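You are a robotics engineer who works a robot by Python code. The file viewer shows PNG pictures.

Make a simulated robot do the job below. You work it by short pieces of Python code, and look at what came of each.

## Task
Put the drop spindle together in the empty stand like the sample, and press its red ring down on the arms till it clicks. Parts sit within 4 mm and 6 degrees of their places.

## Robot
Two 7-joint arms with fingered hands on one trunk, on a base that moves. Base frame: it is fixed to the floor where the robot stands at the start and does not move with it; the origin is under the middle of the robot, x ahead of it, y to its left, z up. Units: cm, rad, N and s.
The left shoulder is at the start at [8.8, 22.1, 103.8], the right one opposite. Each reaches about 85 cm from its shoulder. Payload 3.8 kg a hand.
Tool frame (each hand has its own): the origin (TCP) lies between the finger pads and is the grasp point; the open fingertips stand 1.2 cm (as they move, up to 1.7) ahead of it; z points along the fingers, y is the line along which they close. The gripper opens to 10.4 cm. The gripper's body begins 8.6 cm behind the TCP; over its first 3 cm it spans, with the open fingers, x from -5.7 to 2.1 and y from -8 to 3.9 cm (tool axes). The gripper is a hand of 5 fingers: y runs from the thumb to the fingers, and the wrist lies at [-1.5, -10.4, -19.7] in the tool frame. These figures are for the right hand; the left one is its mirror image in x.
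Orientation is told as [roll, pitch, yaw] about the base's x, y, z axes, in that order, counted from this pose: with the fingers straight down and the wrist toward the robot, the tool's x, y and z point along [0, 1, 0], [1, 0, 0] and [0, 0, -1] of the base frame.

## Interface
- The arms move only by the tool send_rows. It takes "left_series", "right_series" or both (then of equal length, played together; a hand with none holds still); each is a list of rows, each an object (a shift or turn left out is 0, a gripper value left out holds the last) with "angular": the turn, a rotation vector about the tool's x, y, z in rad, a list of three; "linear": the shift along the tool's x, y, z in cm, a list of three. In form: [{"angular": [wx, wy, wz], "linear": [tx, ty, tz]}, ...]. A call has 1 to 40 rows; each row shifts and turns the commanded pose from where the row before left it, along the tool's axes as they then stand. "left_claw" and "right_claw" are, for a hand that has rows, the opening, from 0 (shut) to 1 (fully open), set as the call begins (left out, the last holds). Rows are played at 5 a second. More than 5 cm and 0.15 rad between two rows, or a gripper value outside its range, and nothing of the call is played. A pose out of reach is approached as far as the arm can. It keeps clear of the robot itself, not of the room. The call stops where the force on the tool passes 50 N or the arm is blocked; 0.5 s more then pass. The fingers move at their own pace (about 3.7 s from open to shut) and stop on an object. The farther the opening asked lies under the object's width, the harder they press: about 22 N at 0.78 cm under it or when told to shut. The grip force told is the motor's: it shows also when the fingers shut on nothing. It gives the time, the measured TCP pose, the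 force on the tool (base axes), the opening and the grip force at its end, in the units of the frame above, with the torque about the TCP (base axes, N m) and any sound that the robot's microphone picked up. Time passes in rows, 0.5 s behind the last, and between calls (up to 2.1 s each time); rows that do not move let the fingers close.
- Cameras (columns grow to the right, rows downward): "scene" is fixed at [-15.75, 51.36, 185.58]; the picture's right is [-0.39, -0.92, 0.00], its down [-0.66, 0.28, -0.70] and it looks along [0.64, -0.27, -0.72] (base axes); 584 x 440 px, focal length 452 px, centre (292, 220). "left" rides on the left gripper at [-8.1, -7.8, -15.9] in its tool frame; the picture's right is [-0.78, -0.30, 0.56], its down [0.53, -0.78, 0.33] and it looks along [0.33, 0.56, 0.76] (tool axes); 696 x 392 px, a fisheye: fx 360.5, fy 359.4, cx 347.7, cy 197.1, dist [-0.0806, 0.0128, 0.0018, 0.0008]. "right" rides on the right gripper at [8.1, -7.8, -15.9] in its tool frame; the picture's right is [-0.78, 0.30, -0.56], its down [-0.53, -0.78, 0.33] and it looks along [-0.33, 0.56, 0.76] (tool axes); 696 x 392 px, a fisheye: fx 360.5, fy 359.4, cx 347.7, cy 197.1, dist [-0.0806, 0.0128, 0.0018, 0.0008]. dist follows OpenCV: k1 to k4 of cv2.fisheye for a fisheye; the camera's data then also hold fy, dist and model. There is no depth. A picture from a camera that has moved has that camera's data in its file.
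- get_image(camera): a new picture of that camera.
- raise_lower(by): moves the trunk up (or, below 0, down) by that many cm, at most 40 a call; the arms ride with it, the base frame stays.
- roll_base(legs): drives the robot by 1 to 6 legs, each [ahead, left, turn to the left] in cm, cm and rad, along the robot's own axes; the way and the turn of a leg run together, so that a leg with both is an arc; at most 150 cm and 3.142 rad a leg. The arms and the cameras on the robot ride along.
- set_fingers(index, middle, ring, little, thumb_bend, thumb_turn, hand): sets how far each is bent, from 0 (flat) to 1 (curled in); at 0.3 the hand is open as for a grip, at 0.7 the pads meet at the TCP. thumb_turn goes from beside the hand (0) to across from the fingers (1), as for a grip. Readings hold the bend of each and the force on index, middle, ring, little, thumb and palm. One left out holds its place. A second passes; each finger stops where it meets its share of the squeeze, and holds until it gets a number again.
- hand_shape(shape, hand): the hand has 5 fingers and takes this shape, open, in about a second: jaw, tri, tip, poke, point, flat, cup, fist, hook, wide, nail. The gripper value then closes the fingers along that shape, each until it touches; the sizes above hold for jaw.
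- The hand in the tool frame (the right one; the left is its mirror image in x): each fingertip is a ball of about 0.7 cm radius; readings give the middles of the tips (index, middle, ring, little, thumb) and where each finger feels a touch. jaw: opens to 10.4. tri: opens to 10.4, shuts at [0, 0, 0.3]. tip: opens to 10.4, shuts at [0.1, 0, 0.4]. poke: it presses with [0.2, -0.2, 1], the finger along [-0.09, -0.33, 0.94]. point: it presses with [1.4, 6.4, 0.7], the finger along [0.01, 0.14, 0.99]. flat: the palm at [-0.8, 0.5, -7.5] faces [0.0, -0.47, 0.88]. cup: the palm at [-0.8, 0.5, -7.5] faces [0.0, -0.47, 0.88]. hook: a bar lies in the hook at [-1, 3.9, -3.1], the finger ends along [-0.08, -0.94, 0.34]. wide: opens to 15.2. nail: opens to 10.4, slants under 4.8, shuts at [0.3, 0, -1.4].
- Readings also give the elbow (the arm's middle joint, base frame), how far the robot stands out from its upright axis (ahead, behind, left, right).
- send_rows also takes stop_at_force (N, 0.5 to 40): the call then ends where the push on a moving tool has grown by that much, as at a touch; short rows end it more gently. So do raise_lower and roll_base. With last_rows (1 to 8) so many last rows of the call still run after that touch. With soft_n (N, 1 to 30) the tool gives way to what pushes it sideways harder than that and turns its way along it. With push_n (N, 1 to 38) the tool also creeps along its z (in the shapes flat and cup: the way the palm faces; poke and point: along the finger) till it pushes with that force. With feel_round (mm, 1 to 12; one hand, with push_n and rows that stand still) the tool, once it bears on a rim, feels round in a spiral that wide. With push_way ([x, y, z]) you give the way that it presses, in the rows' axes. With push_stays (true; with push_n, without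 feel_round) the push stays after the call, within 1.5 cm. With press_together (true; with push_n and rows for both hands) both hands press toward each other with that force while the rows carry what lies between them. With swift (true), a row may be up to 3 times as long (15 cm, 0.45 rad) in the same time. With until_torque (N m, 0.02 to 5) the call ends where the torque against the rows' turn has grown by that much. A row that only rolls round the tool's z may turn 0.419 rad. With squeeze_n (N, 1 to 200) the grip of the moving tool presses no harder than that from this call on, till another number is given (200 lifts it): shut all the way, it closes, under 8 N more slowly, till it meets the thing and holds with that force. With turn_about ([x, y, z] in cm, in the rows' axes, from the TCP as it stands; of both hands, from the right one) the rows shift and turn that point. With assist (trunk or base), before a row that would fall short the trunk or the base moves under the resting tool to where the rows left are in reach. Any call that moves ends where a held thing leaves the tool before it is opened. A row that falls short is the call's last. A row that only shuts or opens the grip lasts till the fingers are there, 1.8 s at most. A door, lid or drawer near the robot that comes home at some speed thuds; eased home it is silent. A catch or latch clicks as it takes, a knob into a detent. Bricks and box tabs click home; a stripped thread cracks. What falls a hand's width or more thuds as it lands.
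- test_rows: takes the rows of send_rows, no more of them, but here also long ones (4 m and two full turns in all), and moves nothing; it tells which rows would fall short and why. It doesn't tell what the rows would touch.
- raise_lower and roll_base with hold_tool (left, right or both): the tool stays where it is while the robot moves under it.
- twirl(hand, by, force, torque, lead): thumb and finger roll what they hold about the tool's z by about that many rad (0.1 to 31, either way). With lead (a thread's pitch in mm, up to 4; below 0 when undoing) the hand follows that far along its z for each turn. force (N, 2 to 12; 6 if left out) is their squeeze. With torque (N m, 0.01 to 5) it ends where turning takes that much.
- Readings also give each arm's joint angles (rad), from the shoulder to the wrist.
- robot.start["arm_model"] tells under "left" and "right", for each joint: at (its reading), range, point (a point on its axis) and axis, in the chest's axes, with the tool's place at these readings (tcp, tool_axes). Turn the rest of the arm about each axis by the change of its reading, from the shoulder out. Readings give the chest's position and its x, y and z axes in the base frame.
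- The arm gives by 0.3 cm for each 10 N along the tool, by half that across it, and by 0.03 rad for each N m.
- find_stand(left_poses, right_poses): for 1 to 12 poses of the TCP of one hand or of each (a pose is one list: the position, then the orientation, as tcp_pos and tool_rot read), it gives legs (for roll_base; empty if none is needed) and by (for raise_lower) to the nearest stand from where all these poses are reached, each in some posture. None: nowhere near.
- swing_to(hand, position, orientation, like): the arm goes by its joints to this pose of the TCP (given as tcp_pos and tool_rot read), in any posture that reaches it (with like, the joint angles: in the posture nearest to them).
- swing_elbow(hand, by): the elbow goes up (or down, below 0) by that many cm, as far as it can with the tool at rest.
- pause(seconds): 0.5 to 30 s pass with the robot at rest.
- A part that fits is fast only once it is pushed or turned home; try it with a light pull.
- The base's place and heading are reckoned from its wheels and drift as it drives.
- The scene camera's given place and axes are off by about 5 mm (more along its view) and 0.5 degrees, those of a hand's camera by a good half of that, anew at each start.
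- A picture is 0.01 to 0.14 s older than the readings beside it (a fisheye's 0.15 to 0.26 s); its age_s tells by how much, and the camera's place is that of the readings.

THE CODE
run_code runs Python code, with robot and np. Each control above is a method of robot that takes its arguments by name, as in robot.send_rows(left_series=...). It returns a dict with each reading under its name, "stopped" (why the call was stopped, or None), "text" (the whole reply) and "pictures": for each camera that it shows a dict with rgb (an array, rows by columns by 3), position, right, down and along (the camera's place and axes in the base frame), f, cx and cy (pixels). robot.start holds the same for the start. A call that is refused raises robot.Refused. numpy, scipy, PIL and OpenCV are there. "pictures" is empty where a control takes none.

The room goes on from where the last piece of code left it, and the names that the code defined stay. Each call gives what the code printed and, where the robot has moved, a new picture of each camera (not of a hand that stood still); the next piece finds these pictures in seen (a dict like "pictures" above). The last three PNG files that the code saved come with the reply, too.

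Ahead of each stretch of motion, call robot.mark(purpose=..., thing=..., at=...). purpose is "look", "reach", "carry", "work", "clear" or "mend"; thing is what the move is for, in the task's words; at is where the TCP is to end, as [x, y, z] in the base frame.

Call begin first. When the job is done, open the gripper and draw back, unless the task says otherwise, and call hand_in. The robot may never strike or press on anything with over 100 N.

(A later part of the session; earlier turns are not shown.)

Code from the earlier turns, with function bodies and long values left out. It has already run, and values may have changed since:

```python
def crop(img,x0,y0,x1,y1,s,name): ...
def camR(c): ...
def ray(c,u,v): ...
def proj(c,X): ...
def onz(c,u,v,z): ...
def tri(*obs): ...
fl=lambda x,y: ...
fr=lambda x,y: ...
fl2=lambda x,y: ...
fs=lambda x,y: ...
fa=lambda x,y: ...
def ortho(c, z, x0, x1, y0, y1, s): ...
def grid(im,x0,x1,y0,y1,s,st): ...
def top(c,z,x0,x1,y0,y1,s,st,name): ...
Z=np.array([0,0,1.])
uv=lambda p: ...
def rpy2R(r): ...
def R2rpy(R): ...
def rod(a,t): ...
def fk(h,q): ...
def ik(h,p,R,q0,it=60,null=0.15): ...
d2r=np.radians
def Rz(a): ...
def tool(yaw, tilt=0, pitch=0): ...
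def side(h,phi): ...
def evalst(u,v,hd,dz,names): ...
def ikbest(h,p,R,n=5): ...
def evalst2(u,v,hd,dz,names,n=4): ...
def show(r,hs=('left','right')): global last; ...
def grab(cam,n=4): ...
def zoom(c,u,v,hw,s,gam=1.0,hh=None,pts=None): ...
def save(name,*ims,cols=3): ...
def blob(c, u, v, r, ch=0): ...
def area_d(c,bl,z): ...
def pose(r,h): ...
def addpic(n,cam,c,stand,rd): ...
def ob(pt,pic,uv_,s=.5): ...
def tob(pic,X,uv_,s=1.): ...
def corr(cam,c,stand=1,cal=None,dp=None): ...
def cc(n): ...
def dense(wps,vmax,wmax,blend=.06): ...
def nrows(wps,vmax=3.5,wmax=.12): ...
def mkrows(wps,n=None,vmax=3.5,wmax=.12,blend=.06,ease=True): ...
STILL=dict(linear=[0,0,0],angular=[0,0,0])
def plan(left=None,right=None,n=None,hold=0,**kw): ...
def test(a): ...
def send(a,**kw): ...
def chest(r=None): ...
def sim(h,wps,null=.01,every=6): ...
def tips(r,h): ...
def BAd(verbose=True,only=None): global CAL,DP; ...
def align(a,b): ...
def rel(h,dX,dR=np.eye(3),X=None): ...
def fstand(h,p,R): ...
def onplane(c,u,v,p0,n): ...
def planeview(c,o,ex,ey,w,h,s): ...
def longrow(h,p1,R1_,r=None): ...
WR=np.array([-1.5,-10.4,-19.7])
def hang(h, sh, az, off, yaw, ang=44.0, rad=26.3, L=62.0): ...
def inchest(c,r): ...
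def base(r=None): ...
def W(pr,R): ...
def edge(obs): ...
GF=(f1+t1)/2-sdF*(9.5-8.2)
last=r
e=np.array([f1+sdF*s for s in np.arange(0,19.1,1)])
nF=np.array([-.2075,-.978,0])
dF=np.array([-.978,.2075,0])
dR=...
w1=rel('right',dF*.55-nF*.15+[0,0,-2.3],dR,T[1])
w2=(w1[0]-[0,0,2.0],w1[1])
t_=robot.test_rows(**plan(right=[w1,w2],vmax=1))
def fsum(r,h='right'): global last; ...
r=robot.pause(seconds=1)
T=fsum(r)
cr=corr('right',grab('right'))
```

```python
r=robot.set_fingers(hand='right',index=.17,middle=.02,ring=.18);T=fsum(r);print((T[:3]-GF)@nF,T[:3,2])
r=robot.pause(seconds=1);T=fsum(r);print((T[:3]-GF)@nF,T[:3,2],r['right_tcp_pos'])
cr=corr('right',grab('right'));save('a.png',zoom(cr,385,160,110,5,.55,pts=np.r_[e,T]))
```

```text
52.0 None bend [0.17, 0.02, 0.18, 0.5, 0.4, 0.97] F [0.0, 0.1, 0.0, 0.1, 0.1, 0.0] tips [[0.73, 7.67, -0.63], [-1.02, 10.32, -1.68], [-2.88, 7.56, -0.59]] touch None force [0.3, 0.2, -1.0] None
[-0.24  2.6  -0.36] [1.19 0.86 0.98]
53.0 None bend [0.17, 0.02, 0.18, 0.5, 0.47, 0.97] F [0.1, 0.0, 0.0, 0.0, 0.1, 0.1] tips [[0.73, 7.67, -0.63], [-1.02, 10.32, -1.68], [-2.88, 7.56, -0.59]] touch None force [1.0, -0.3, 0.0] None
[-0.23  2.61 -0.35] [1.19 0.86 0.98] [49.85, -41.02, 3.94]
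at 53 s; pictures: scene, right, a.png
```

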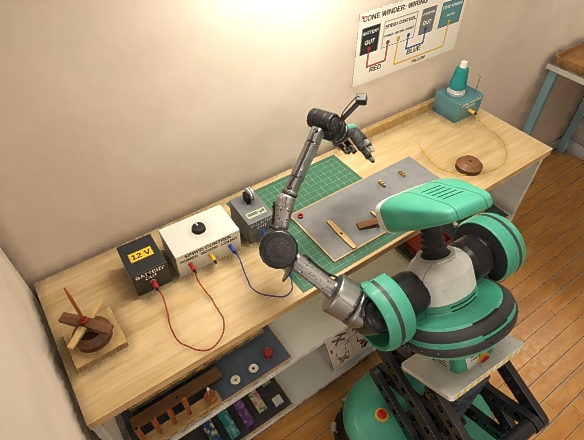

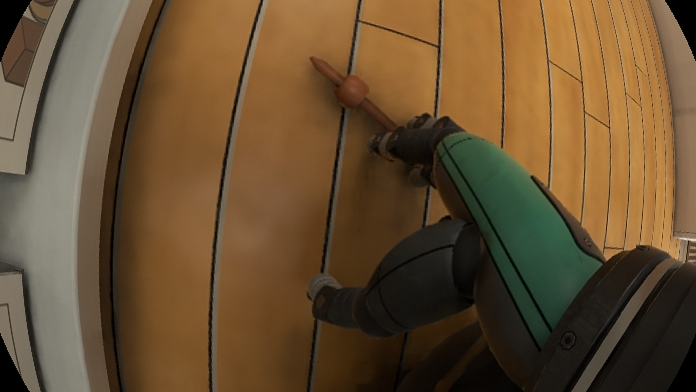

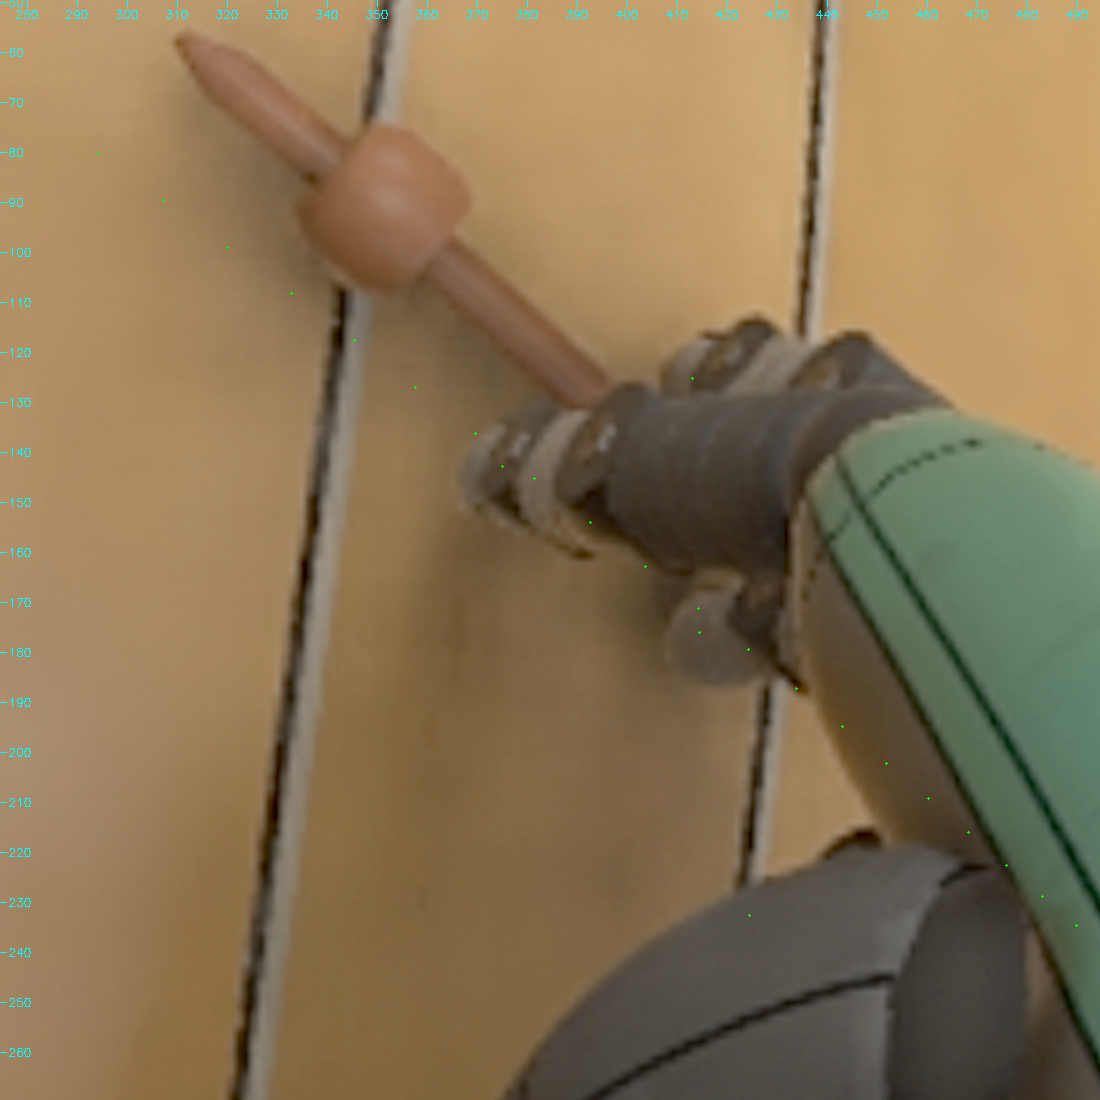

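```python
r=robot.set_fingers(hand='right',index=.12,middle=.035,ring=.13);T=fsum(r);print((T[:3]-GF)@nF,T[:3,2])
r=robot.pause(seconds=1);T=fsum(r);print((T[:3]-GF)@nF,T[:3,2],r['right_tcp_pos'])
cr=corr('right',grab('right'));save('a.png',zoom(cr,385,150,110,5,.55,pts=np.r_[e,T]))
```

```text
54.2 None bend [0.12, 0.02, 0.12, 0.5, 0.41, 0.99] F [0.0, 0.2, 0.1, 0.2, 0.0, 0.1] tips [[0.88, 8.2, -1.09], [-1.12, 10.3, -1.67], [-3.04, 8.33, -1.1]] touch None force [-0.2, 0.3, 0.1] None
[0.43 2.57 0.55] [1.37 0.85 1.09]
55.2 None bend [0.1, 0.02, 0.13, 0.5, 0.41, 0.98] F [0.0, 0.2, 0.0, 0.1, 0.0, 0.0] tips [[0.85, 8.39, -1.23], [-0.95, 10.33, -1.85], [-3.04, 8.16, -1.12]] touch None force [0.1, 0.6, -0.4] None
[0.67 2.68 0.41] [1.41 1.01 1.18] [49.85, -41.01, 3.94]
at 55 s; pictures: scene, right, a.png
```

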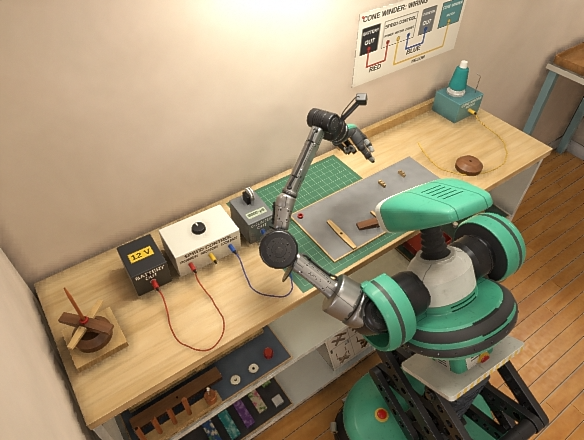

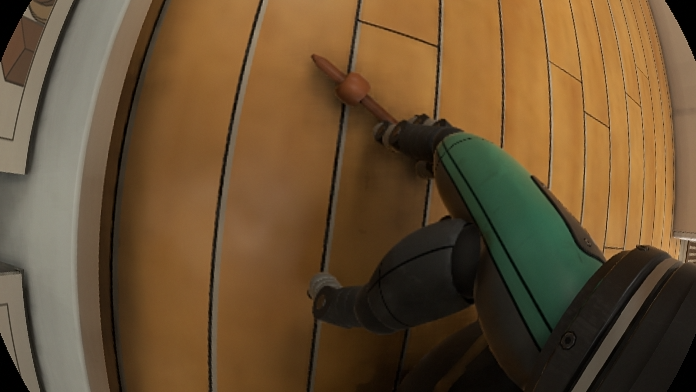

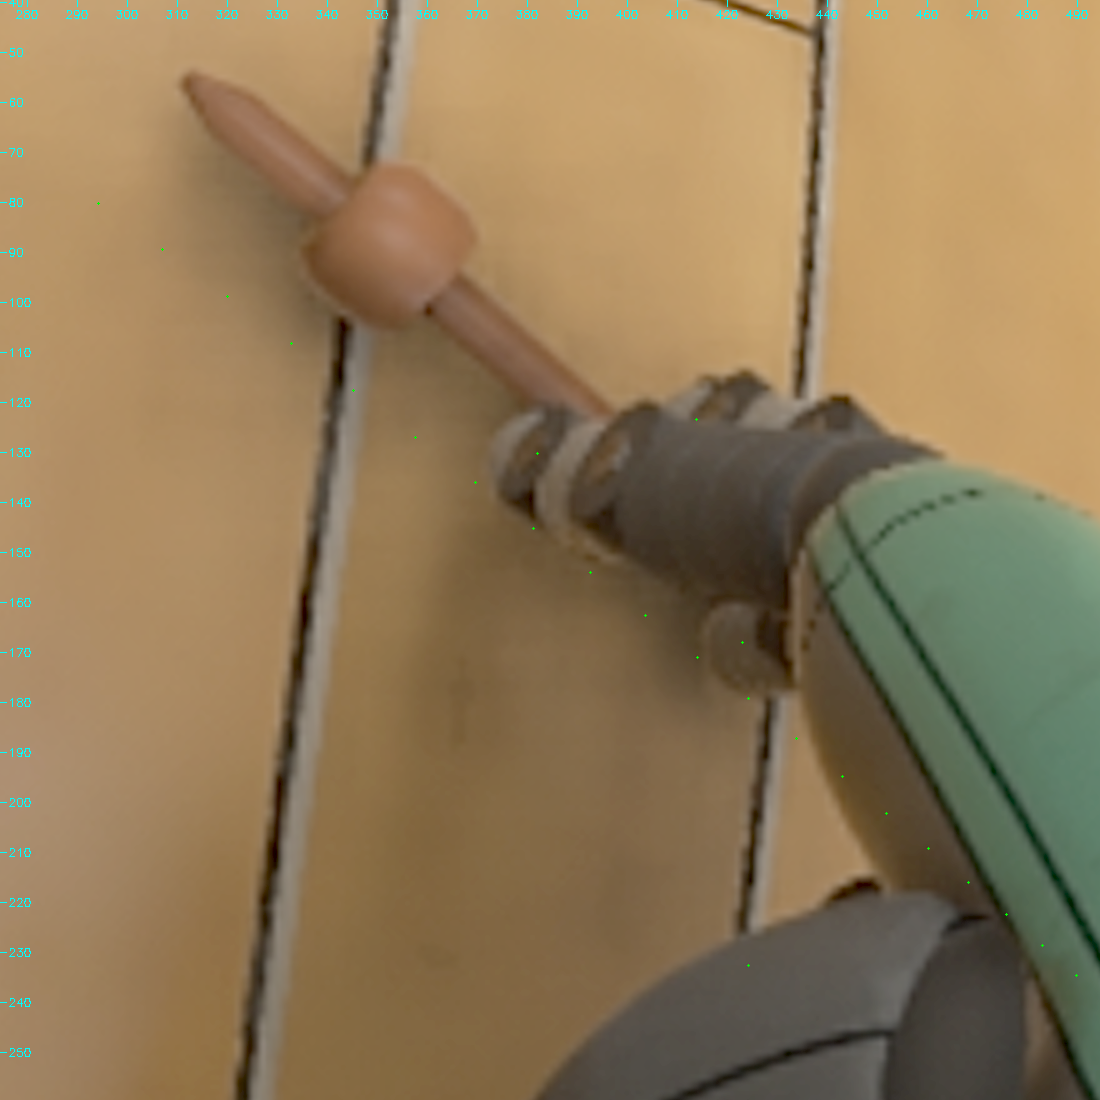

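```python
r=robot.set_fingers(hand='right',middle=.09);T=fsum(r);print((T[:3]-GF)@nF,T[:3,2])
r=robot.pause(seconds=1);T=fsum(r);print((T[:3]-GF)@nF,T[:3,2],r['right_tcp_pos'],r['right_mean force'])
cr=corr('right',grab('right'));save('a.png',zoom(cr,385,150,110,5,.55,pts=np.r_[e,T]))
```

```text
57.2 None bend [0.14, 0.04, 0.13, 0.5, 0.42, 0.98] F [2.4, 5.3, 2.3, 0.0, 0.0, 0.0] tips [[0.85, 8.05, -0.92], [-0.89, 10.11, -1.41], [-2.92, 8.36, -1.06]] touch [[1.38, 8.68, -0.83], [-0.98, 9.6, -1.19], [-2.46, 8.93, -0.91], None, None] force [0.7, -0.5, 1.5] None
[0.3  2.37 0.64] [1.37 0.82 1.14]
58.2 None bend [0.13, 0.05, 0.16, 0.5, 0.42, 0.98] F [1.4, 3.4, 2.0, 0.0, 0.0, 0.0] tips [[0.99, 8.06, -0.88], [-1.02, 9.84, -1.21], [-3.17, 7.82, -0.67]] touch [[0.63, 8.83, -0.8], [-0.99, 9.38, -1.12], [-3.32, 8.41, -0.69], None, None] force [0.1, -0.7, 1.1] None
[0.41 2.15 0.09] [1.29 0.69 0.94] [49.74, -41.16, 3.91] [-0.18, 0.02, 2.46]
at 58 s; pictures: scene, right, a.png
```

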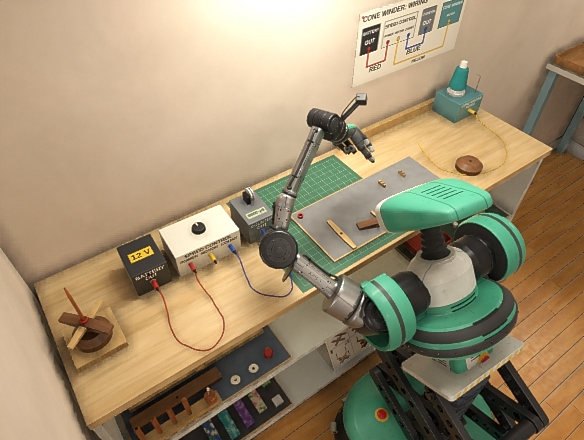

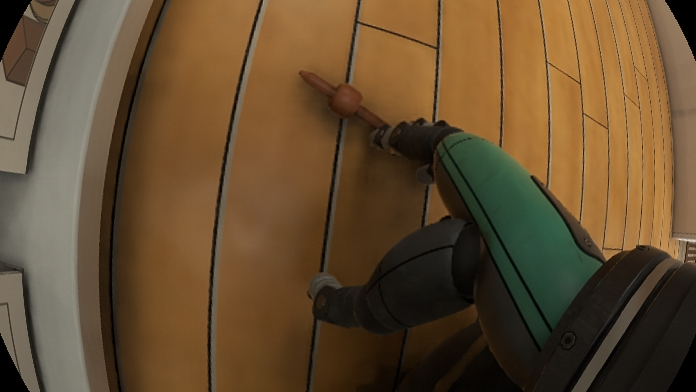

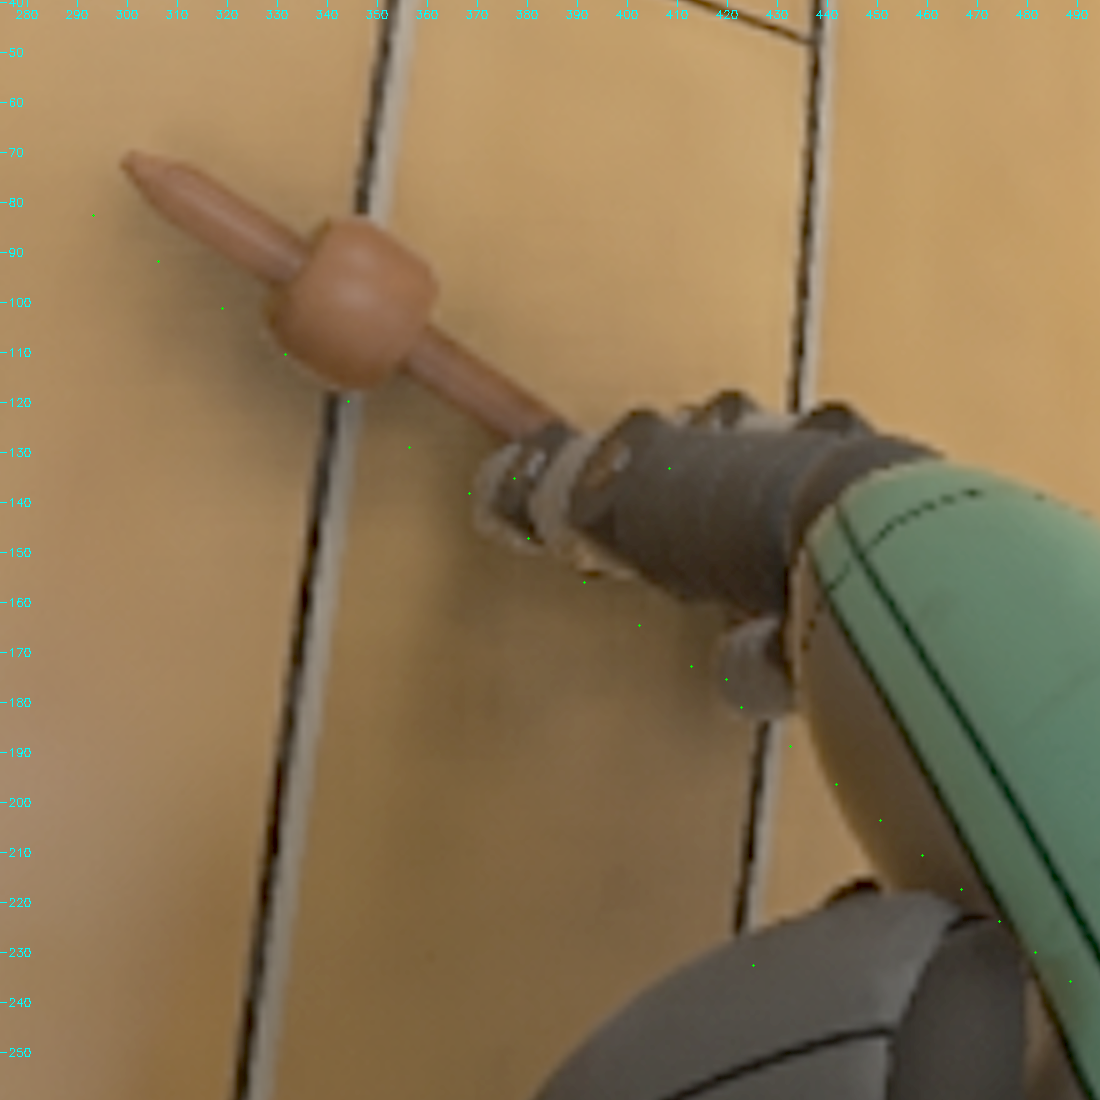

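```python
r=robot.send_rows(**plan(right=[rel('right',[0,0,1.5])],vmax=.6));T=fsum(r);print(T[:3,2])
ims=[]
for i in range(3):
    r=robot.pause(seconds=1);T=fsum(r);ims.append(zoom(grab('right',1),370,130,90,3,.55))
save('a.png',*ims)
```

```text
59.5 None bend [0.09, 0.09, 0.12, 0.5, 0.41, 0.98] F [0.0, 0.0, 0.0, 0.1, 0.0, 0.0] tips [[1.03, 8.56, -1.34], [-1.08, 9.37, -0.72], [-3.31, 8.42, -1.17]] touch None force [0.1, -0.3, -0.2] None
[2.94 1.9  2.58]
60.5 None bend [0.1, 0.09, 0.13, 0.5, 0.44, 0.97] F [0.0, 0.1, 0.0, 0.0, 0.0, 0.0] tips [[0.91, 8.38, -1.18], [-1.08, 9.37, -0.72], [-3.09, 8.3, -1.09]] touch None force [0.3, -0.5, 0.1] None
61.6 None bend [0.1, 0.09, 0.13, 0.5, 0.44, 0.97] F [0.0, 0.0, 0.1, 0.0, 0.1, 0.0] tips [[0.91, 8.38, -1.18], [-1.08, 9.37, -0.72], [-3.09, 8.3, -1.09]] touch None force [0.5, -0.3, -0.1] None
62.6 None bend [0.1, 0.09, 0.13, 0.5, 0.44, 0.97] F [0.0, 0.0, 0.0, 0.0, 0.0, 0.0] tips [[0.91, 8.38, -1.18], [-1.08, 9.37, -0.72], [-3.09, 8.3, -1.09]] touch None force [0.3, -0.6, 0.7] None
at 63 s; pictures: scene, right, a.png
```

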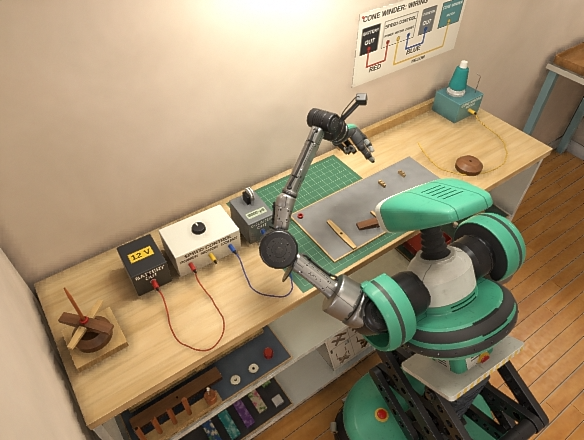

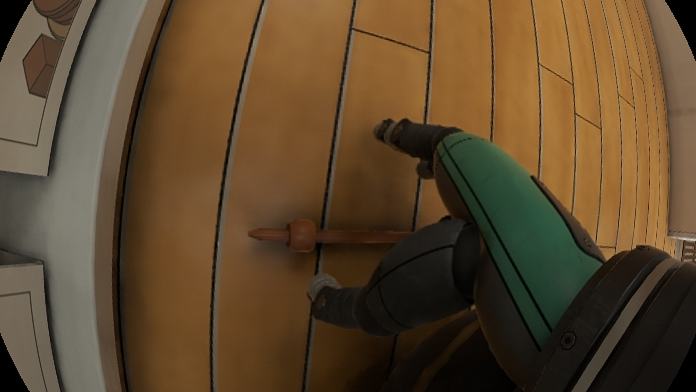

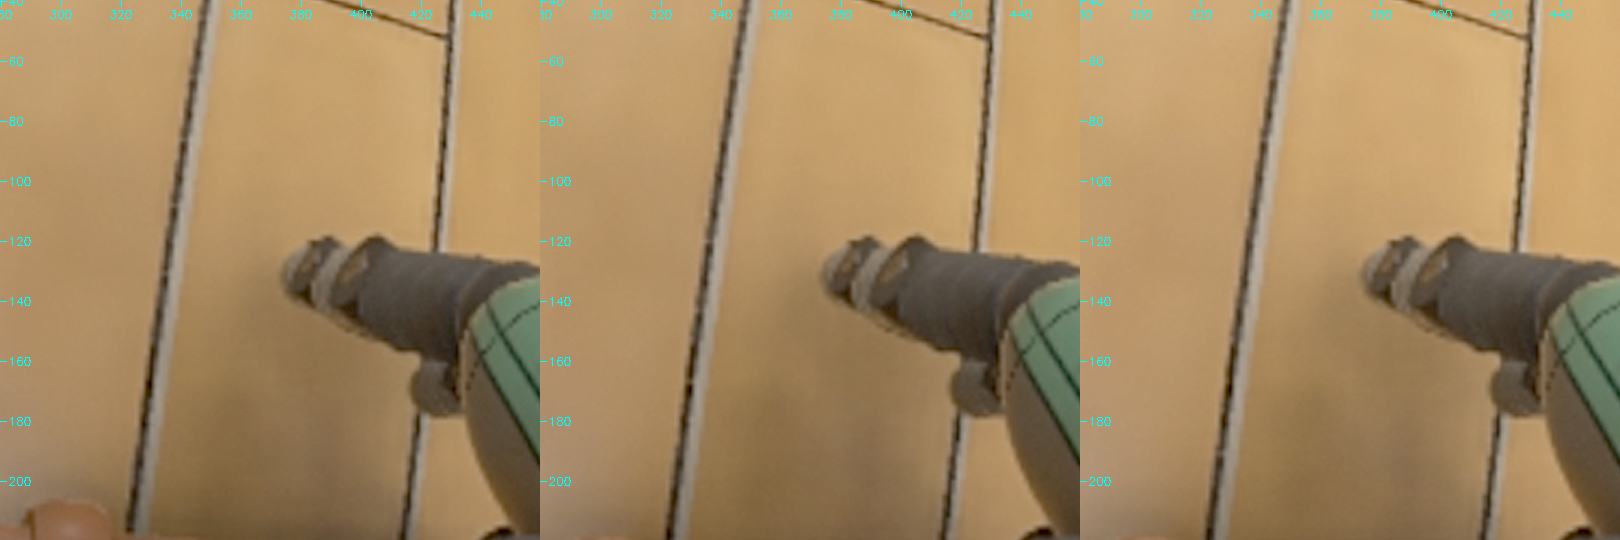

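```python
R10=grab('right');cr=corr('right',R10);save('a.png',zoom(cr,335,238,95,6,.55,hh=40))
f2=onz(cr,248,233,1.3);m2=onz(cr,400,237,.7);print(f2,m2,np.degrees(np.arctan2(*(f2-m2)[[1,0]])))
b,hd=base();c_,Rc=chest();pp,RR,pts,_=fk('right',last['right_joint angles']);sh=c_+Rc@pts[1];p,R=pose(last,'right')
print('sh',sh,'wrist',c_+Rc@pts[5],'by tcp',p+R@WR,'wrist in tool',RR.T@(pts[5]-pp))
WR=RR.T@(pts[5]-pp)
TH=np.array([0,.5,-.2])
for yr in (-70,-90,-112,-135,-160,180,135,90,45,0,-40):
    out=[]
    for az in (0,-20,-45,-70,-95):
        for off in (5,6,7,8,9,10,12):
            R=tool(hd+yr,0,30);w=sh+Rz(hd+az)@[off,0,0];w[2]-=np.sqrt(62.2**2-off**2);p=w-R@WR
            x=robot.test_rows(right_series=[longrow('right',p+Rz(hd-45)@[8,0,10],R),dict(linear=[float(v) for v in R.T@(Rz(hd-45)@[-8,0,-10])])])
            if x['text'].startswith('every'): out.append((az,off));break
    print(yr,out)
```

```text
[ 54.63 -40.24   1.3 ] [ 44.33 -43.37   0.7 ] 16.889711896279135
sh [ 40.59 -35.06  87.24] wrist [ 47.13 -39.66  27.81] by tcp [ 47.11 -39.64  27.54] wrist in tool [ -1.5  -10.45 -19.72]
-70 [(0, 10), (-20, 8), (-45, 7), (-70, 7), (-95, 8)]
-90 [(0, 9), (-20, 7), (-45, 6), (-70, 7), (-95, 8)]
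-112 [(0, 9), (-20, 7), (-45, 6), (-70, 7), (-95, 8)]
-135 [(0, 10), (-20, 7), (-45, 6), (-70, 7), (-95, 8)]
-160 [(-20, 9), (-45, 8), (-70, 8), (-95, 8)]
180 [(-20, 10), (-45, 9), (-70, 9), (-95, 10)]
135 []
90 []
45 [(0, 10), (-20, 8), (-45, 7), (-70, 7), (-95, 9)]
0 [(0, 9), (-20, 7), (-45, 6), (-70, 7), (-95, 8)]
-40 [(0, 9), (-20, 7), (-45, 7), (-70, 7), (-95, 8)]
at 63 s; pictures: scene, a.png
```

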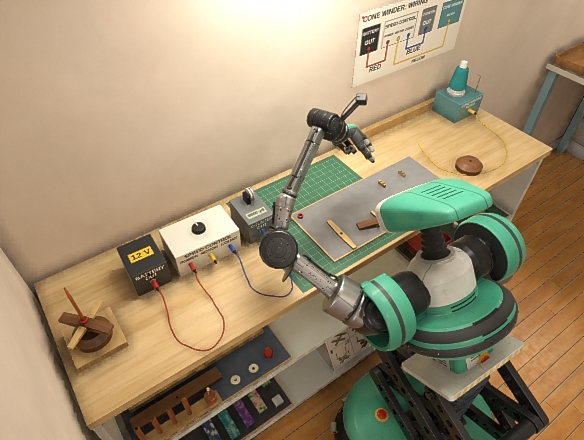

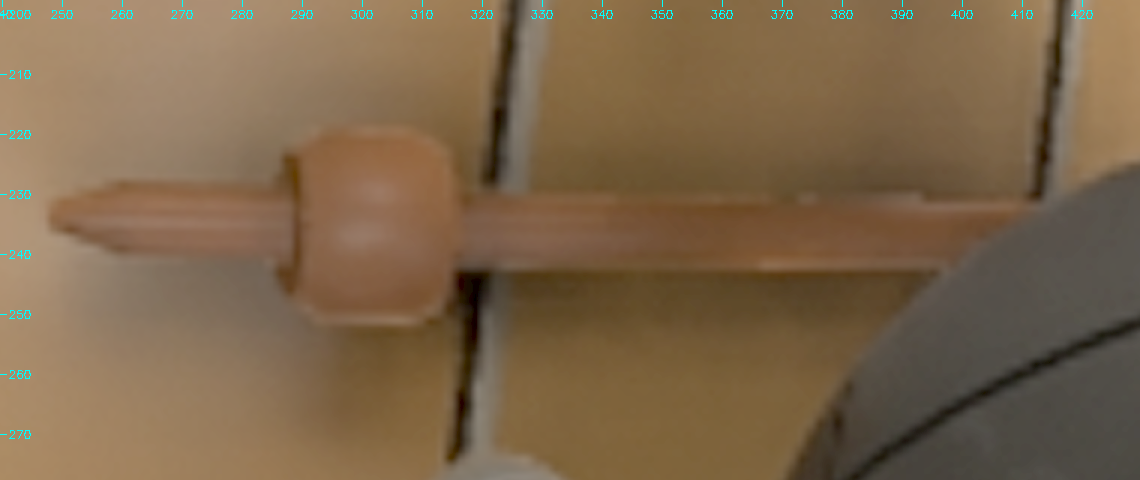

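```python
yaw2=np.degrees(np.arctan2(*(f2-m2)[[1,0]]))+180;d2=Rz(yaw2)@[1,0,0];G2=f2+7*d2;G2[2]=.7
CT=np.array([0,5.86,.34]);R2_=tool(yaw2,0,35);p2=G2-R2_@CT
t_=robot.test_rows(**plan(right=[rel('right',[0,0,2]),(p2+[0,0,3],R2_),(p2-[0,0,.2],R2_)],vmax=1.5,blend=0));print(t_['text'])
if t_['text'].startswith('every'):
    robot.mark(purpose='mend',thing='spindle shaft',at=[float(x) for x in p2])
    r=robot.hand_shape(shape='tri',hand='right');last=r
    r=send(plan(right=[rel('right',[0,0,2]),(p2+[0,0,2.2],R2_)],vmax=1.5,hold=3))
    T=tips(r,'right');print(T)
    R11=grab('right');cr=corr('right',R11);e=np.array([f2+d2*s-Z*s*1.1/19 for s in np.arange(0,19.1,1)])
    save('a.png',zoom(cr,350,220,130,4,.55,pts=np.r_[e,T]))
```

```text
every row is in reach
right fingertips at the last pose, as now bent (base frame): [[45.3, -44.1, 0.4], [44.3, -42.3, -0.6], [44.3, -40.3, 0.3], [47.6, -37.9, 3.1], [54.1, -41.0, 5.2]]
t 66.6 stopped None
right tcp_pos=[52.38, -40.95, 6.51] tool_rot=[0.002, 0.611, -2.849] contact_force=[0.5, -0.3, -0.6] mean force=[-0.03, -0.02, 0.01] ft_torque=[0.02, -0.02, -0.02] grip_width=9.91 finger_force=0.1 shape=tri bend=[0.3, 0.3, 0.95, 0.96, 0.33, 0.97] finger forces=[0.1, 0.0, 0.1, 0.1, 0.0, 0.1] fingertips=[[0.8, 5.87, 0.31], [-0.91, 5.89, 0.46], [-2.41, -0.71, -5.57], [-3.56, -0.92, -6.07], [0.02, -6.08, 0.21]] joint angles=[0.246, 0.024, 0.215, 0.813, 0.131, -0.572, 2.707] elbow=[35.19, -37.28, 58.28]
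right joints allow a turn about the tool's z of=[0.873, -0.349] trunk travel left (down, up)=[-0.1, 45.5] robot x, y, heading=[21.67, -15.42, 0.17] stands out=[56.2, 35.6, 44.6, 33.4] chest position=[33.47, -13.86, 89.27] chest axes=[[0.8474, 0.1456, -0.5107], [-0.1693, 0.9856, 0.0], [0.5033, 0.0865, 0.8598]]
[[ 48.18 -43.05   2.89]
 [ 47.75 -41.39   2.75]
 [ 49.18 -39.38  11.48]
 [ 48.74 -38.32  12.  ]
 [ 57.27 -39.5    9.83]]
at 67 s; pictures: scene, right, a.png
```

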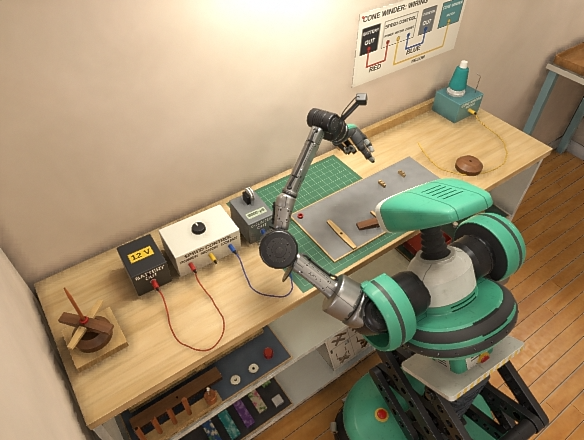

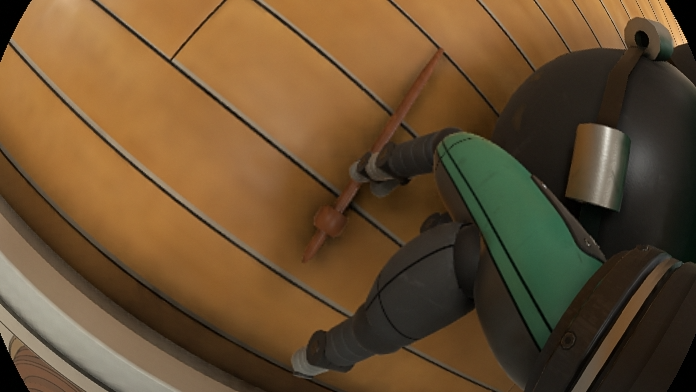

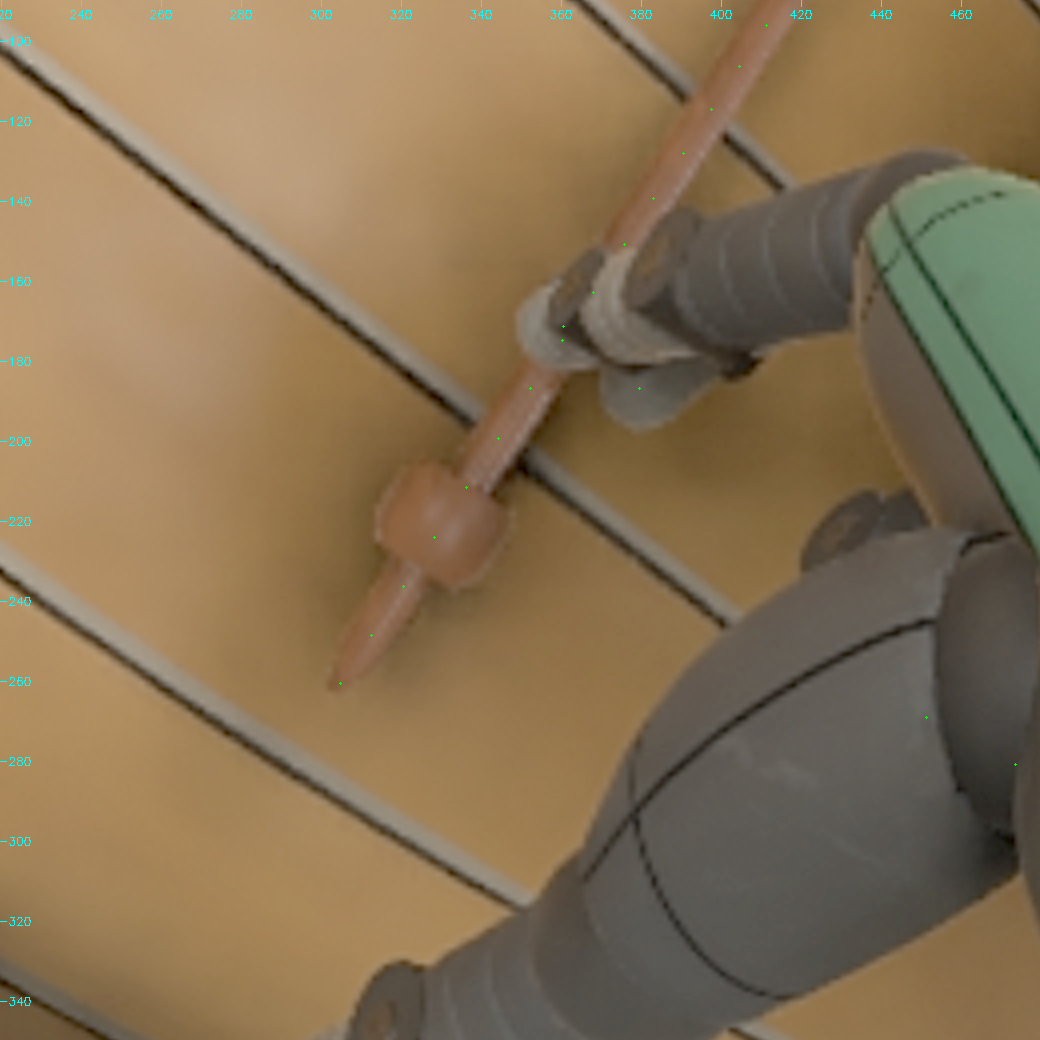

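```python
r=robot.send_rows(**plan(right=[rel('right',[0,-.02,-2.12])],vmax=.4,hold=2),stop_at_force=9);T=fsum(r);print(T[:2],r.get('right_mean force'))
cr=corr('right',grab('right'));save('a.png',zoom(cr,370,160,130,4,.55,pts=np.r_[e,T]))
```

```text
68.9 None bend [0.3, 0.3, 0.95, 0.96, 0.33, 0.97] F [2.0, 2.7, 0.0, 0.0, 0.1, 0.0] tips [[0.95, 5.84, 0.31], [-0.91, 5.89, 0.46], [-2.41, -0.71, -5.57]] touch [[0.42, 5.76, 0.35], [-0.56, 5.96, 0.46], None, None, None] force [-0.6, -0.1, 1.0] None
[[ 48.22 -43.27   0.9 ]
 [ 47.72 -41.47   0.75]] [-0.35, -0.07, 1.15]
at 69 s; pictures: scene, right, a.png
```

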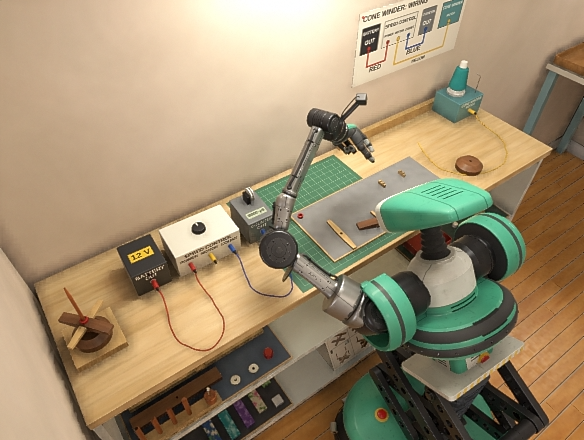

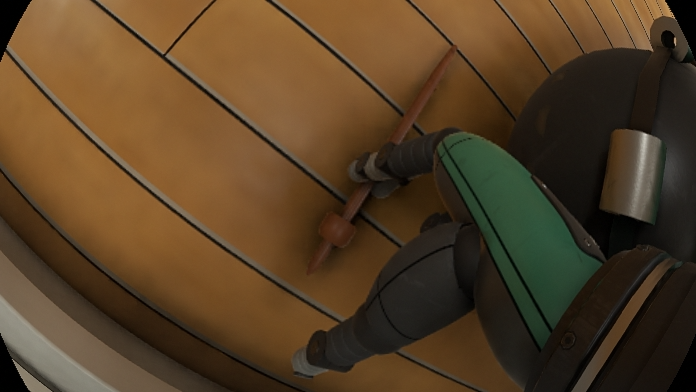

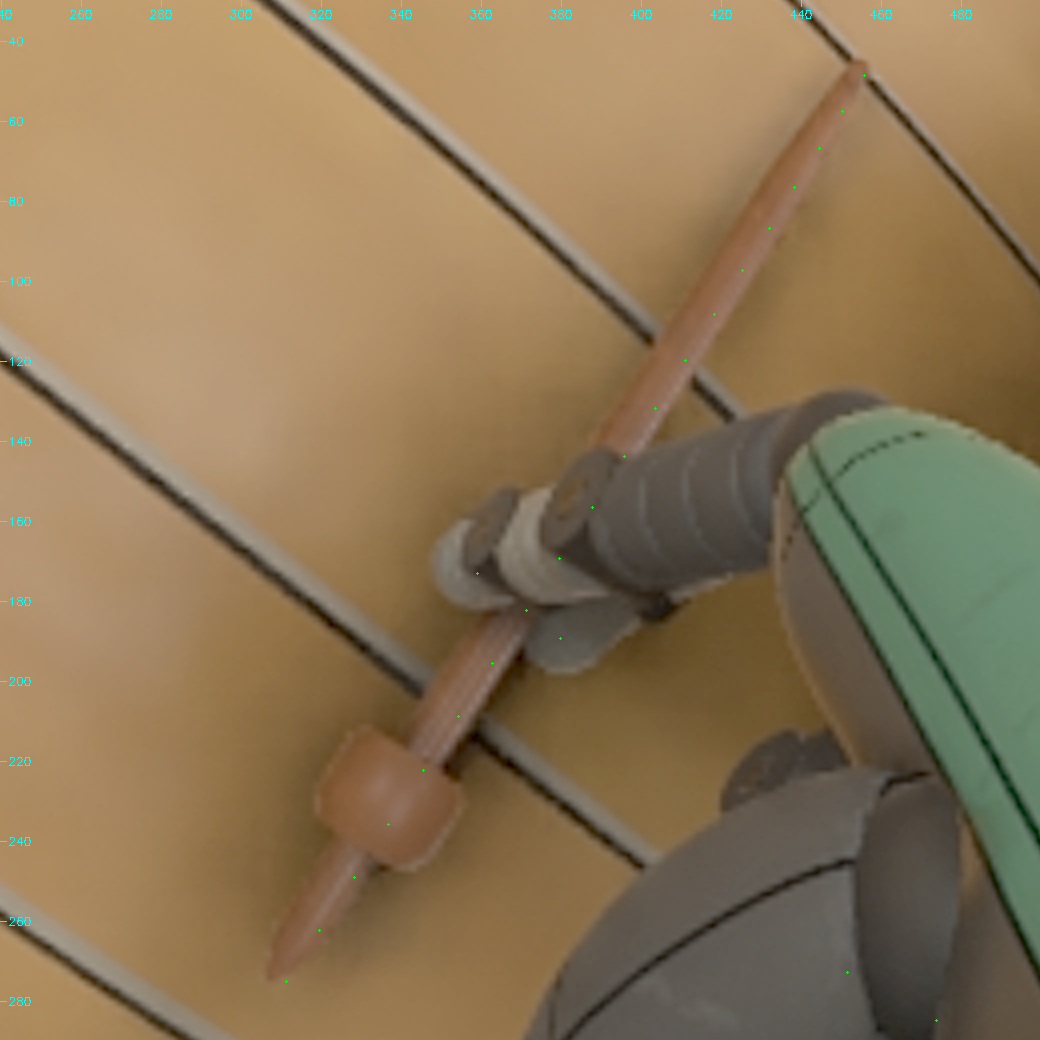

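```python
p,R=pose(last,'right');row=lambda d,R:dict(linear=[float(v) for v in R.T@np.array(d,float)])
r=robot.send_rows(right_series=[row([0,0,-.17],R),STILL,STILL]+[row([0,0,z],R) for z in(.2,.4,.6,.6,.4)]);T=fsum(r);print(T[:2])
ims=[]
for i in range(3):
    r=robot.pause(seconds=1.);T=fsum(r);ims.append(zoom(grab('right',1),385,160,90,3,.55,hh=130))
save('a.png',*ims)
```

```text
72.0 None bend [0.3, 0.29, 0.95, 0.96, 0.33, 0.97] F [4.2, 4.1, 0.1, 0.0, 0.0, 0.1] tips [[0.92, 5.87, 0.34], [-0.94, 5.96, 0.45], [-2.41, -0.71, -5.57]] touch [[0.38, 5.85, 0.23], [-0.34, 6.04, 0.29], None, None, None] force [-0.2, -0.3, -0.1] None
[[ 48.13 -43.26   2.81]
 [ 47.58 -41.48   2.66]]
73.0 None bend [0.29, 0.3, 0.95, 0.96, 0.33, 0.97] F [4.2, 4.3, 0.0, 0.0, 0.0, 0.0] tips [[0.82, 5.92, 0.21], [-0.9, 5.92, 0.38], [-2.41, -0.71, -5.57]] touch [[0.43, 5.9, 0.17], [-0.4, 6.13, 0.13], None, None, None] force [0.4, 0.6, -0.3] None
74.0 None bend [0.31, 0.3, 0.95, 0.96, 0.3, 0.97] F [0.1, 0.0, 0.0, 0.0, 0.1, 0.1] tips [[0.87, 5.77, 0.29], [-0.84, 5.88, 0.38], [-2.41, -0.71, -5.57]] touch None force [-0.2, 0.1, 0.2] None
75.0 None bend [0.31, 0.3, 0.95, 0.96, 0.3, 0.97] F [0.0, 0.1, 0.0, 0.0, 0.0, 0.0] tips [[0.87, 5.77, 0.29], [-0.84, 5.88, 0.38], [-2.41, -0.71, -5.57]] touch None force [-0.4, 0.4, -0.1] None
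at 75 s; pictures: scene, right, a.png
```

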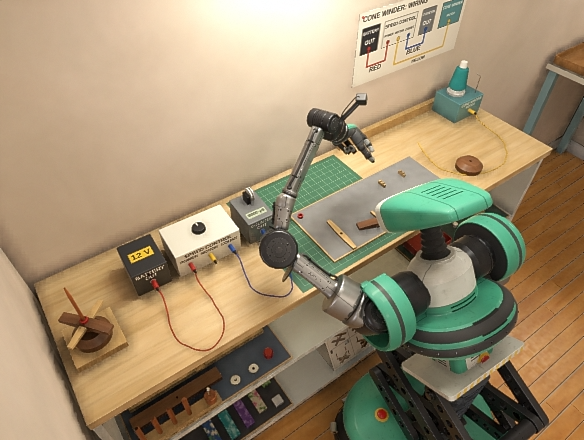

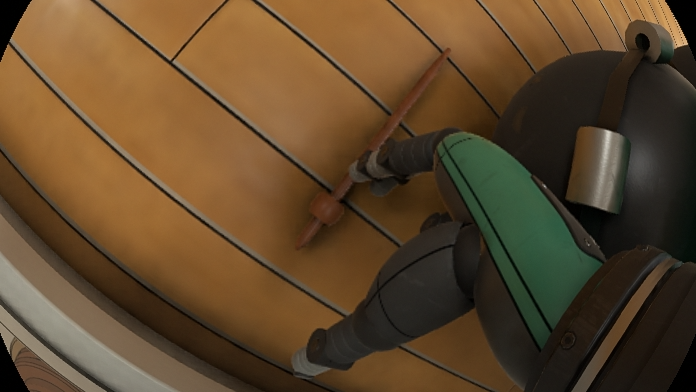

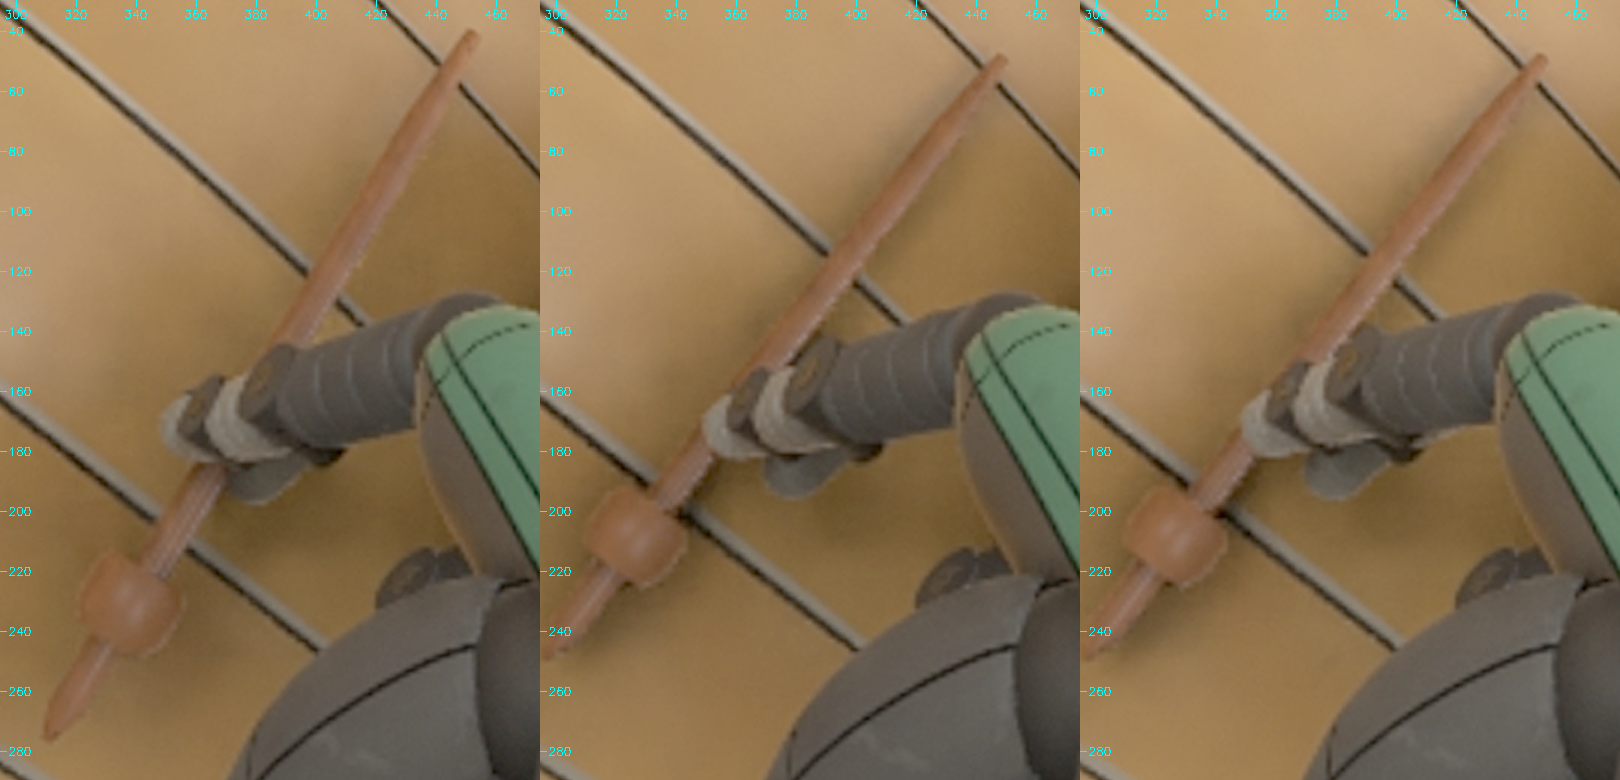

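```python
R12=grab('right');cr=corr('right',R12);save('a.png',zoom(cr,298,248,14,14,.55),zoom(cr,448,50,14,14,.55))
f3=onz(cr,296.7,248.7,1.3);t3=onz(cr,448,48.8,.2);print(f3,t3,np.linalg.norm(f3-t3),np.degrees(np.arctan2(*(f3-t3)[[1,0]])))
print(last['text'])
```

```text
[ 54.37 -41.45   1.3 ] [ 35.77 -45.72   0.2 ] 19.110999333075462 12.910592283574639
time_s: 75.0
left_tcp_pos: [68.79, -7.56, 106.93]
left_tool_rot: [-0.725, 0.237, -0.389]
left_contact_force: [-0.1, 0.2, 0.8]
left_mean force: [0.13, 0.06, 0.23]
left_ft_torque: [0.01, 0.02, 0.01]
left_grip_width: 3.46
left_finger_force: 0.0
left_shape: tri
left_bend: [0.55, 0.56, 0.95, 0.96, 0.58, 1.0]
left_finger forces: [0.1, 0.0, 0.0, 0.0, 0.0, 0.0]
left_fingertips: [[-0.87, 2.62, 0.44], [0.87, 2.55, 0.39], [2.53, -0.7, -5.63], [3.62, -0.76, -6.23], [0.03, -2.6, 0.31]]
left_joint angles: [2.63, 0.618, -1.166, 1.48, 2.253, -1.527, 0.972]
left_elbow: [51.8, 26.68, 100.81]
right_tcp_pos: [52.33, -41.04, 6.43]
right_tool_rot: [0.001, 0.609, -2.847]
right_contact_force: [-0.4, 0.4, -0.1]
right_mean force: [0.28, -0.1, 0.13]
right_ft_torque: [0.04, 0.0, -0.04]
right_grip_width: 10.21
right_finger_force: 0.2
right_shape: tri
right_bend: [0.31, 0.3, 0.95, 0.96, 0.3, 0.97]
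right_finger forces: [0.0, 0.1, 0.0, 0.0, 0.0, 0.0]
right_fingertips: [[0.87, 5.77, 0.29], [-0.84, 5.88, 0.38], [-2.41, -0.71, -5.57], [-3.56, -0.92, -6.07], [0.02, -5.98, 0.22]]
right_joint angles: [0.241, 0.044, 0.178, 0.817, 0.148, -0.572, 2.731]
right_elbow: [35.39, -37.79, 58.09]
trunk travel left (down, up): [-0.1, 45.5]
robot x, y, heading: [21.67, -15.42, 0.17]
stands out: [56.2, 35.6, 44.6, 33.4]
chest position: [33.49, -13.86, 89.23]
chest axes: [[0.847, 0.1455, -0.5112], [-0.1693, 0.9856, 0.0], [0.5039, 0.0866, 0.8594]]
at 75 s; pictures: a.png
```

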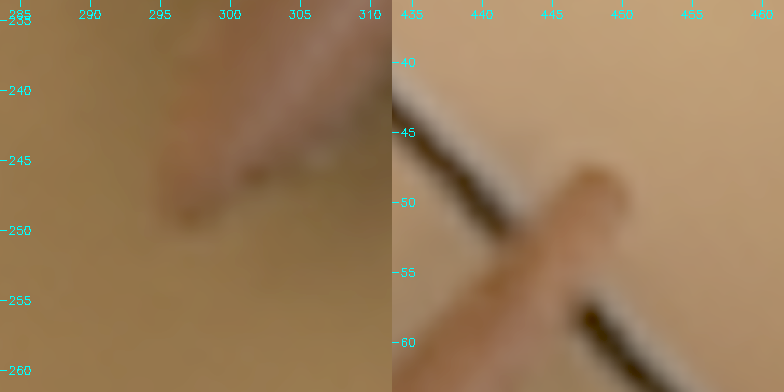

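```python
def wedge(f,t,s=7,CTx=-.25,lift=.5):
    yaw=np.degrees(np.arctan2(*(f-t)[[1,0]]))+180;d=Rz(yaw)@[1,0,0];Gp=(f+t)/2+(s-9.5)*d;Gp[2]=.7
    ft=np.array(last['right_fingertips']);C=(ft[0]+ft[1])/2;R=tool(yaw,0,35);p=Gp-R@C
    r=robot.send_rows(**plan(right=[(p+[0,0,1.2],R),(p-[0,0,.15],R)],vmax=.5,hold=2),stop_at_force=9);T=fsum(r);print(T[:2],Gp,r.get('right_mean force'))
r=robot.set_fingers(hand='right',index=.32,middle=.32);fsum(r)
wedge(f3,t3)
p,R=pose(last,'right')
r=robot.send_rows(right_series=[row([0,0,z],R) for z in(.2,.3,.2)]);T=fsum(r)
ims=[]
for i in range(14):
    r=robot.pause(seconds=.5);last=r;print(r['time_s'],r['right_bend'],r['right_finger forces'][:2],r['right_fingertips'][:2],r['right_fingertips'][4],(r.get('right_touch') or [])[:2]);ims.append(zoom(grab('right',1),385,160,90,2,.55,hh=130))
    if r['right_finger forces'][0]<.5: break
save('a.png',*ims[-8:],cols=4)
```

```text
75.8 None bend [0.32, 0.32, 0.95, 0.96, 0.3, 0.97] F [0.1, 0.1, 0.0, 0.0, 0.0, 0.0] tips [[0.6, 5.59, 0.39], [-1.07, 5.56, 0.45], [-2.41, -0.71, -5.57]] touch None force [-0.9, 0.2, 0.3] None
78.5 stopped in row 10 (right hand): the force on the tool changed by as much as was asked; the commanded pose now lies on the row's line, as far along as the tool got bend [0.31, 0.32, 0.95, 0.96, 0.3, 0.97] F [7.9, 16.1, 0.0, 0.0, 0.1, 0.0] tips [[0.62, 5.71, 0.26], [-1.07, 5.56, 0.45], [-2.41, -0.71, -5.57]] touch [[0.19, 5.72, 0.21], [-0.72, 5.73, 0.71], None, None, None] force [1.8, 0.2, 7.9] None
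[[ 47.6  -43.97   0.87]
 [ 47.44 -42.27   0.81]] [ 47.51 -43.03   0.7 ] [-0.41, 1.12, 7.67]
79.6 None bend [0.35, 0.32, 0.95, 0.96, 0.3, 0.97] F [0.1, 0.2, 0.0, 0.1, 0.0, 0.0] tips [[0.95, 5.18, 0.4], [-0.91, 5.61, 0.43], [-2.41, -0.71, -5.57]] touch None force [0.4, 0.7, 0.4] None
80.1 [0.33, 0.33, 0.95, 0.96, 0.3, 0.97] [2.2, 2.3] [[0.66, 5.51, 0.42], [-1.07, 5.51, 0.37]] [0.02, -5.98, 0.22] [[0.1, 5.39, -0.56], [-0.6, 5.46, -0.39]]
80.7 [0.34, 0.32, 0.95, 0.96, 0.3, 0.97] [1.2, 1.2] [[0.35, 5.19, 0.5], [-1.04, 5.57, 0.43]] [0.02, -5.98, 0.22] [[-0.09, 5.13, -0.89], [-0.57, 5.62, -0.65]]
81.2 [0.29, 0.33, 0.95, 0.96, 0.3, 0.97] [1.2, 1.3] [[1.06, 6.11, 0.13], [-1.04, 5.48, 0.42]] [0.02, -5.98, 0.22] [[0.5, 5.74, -0.8], [-0.25, 6.23, -1.14]]
81.7 [0.36, 0.33, 0.95, 0.96, 0.3, 0.97] [0.3, 0.5] [[0.09, 4.65, 0.56], [-1.04, 5.59, 0.39]] [0.02, -5.98, 0.22] [[-0.04, 4.89, -0.92], [-0.68, 5.32, -0.27]]
at 82 s; pictures: scene, right, a.png
```

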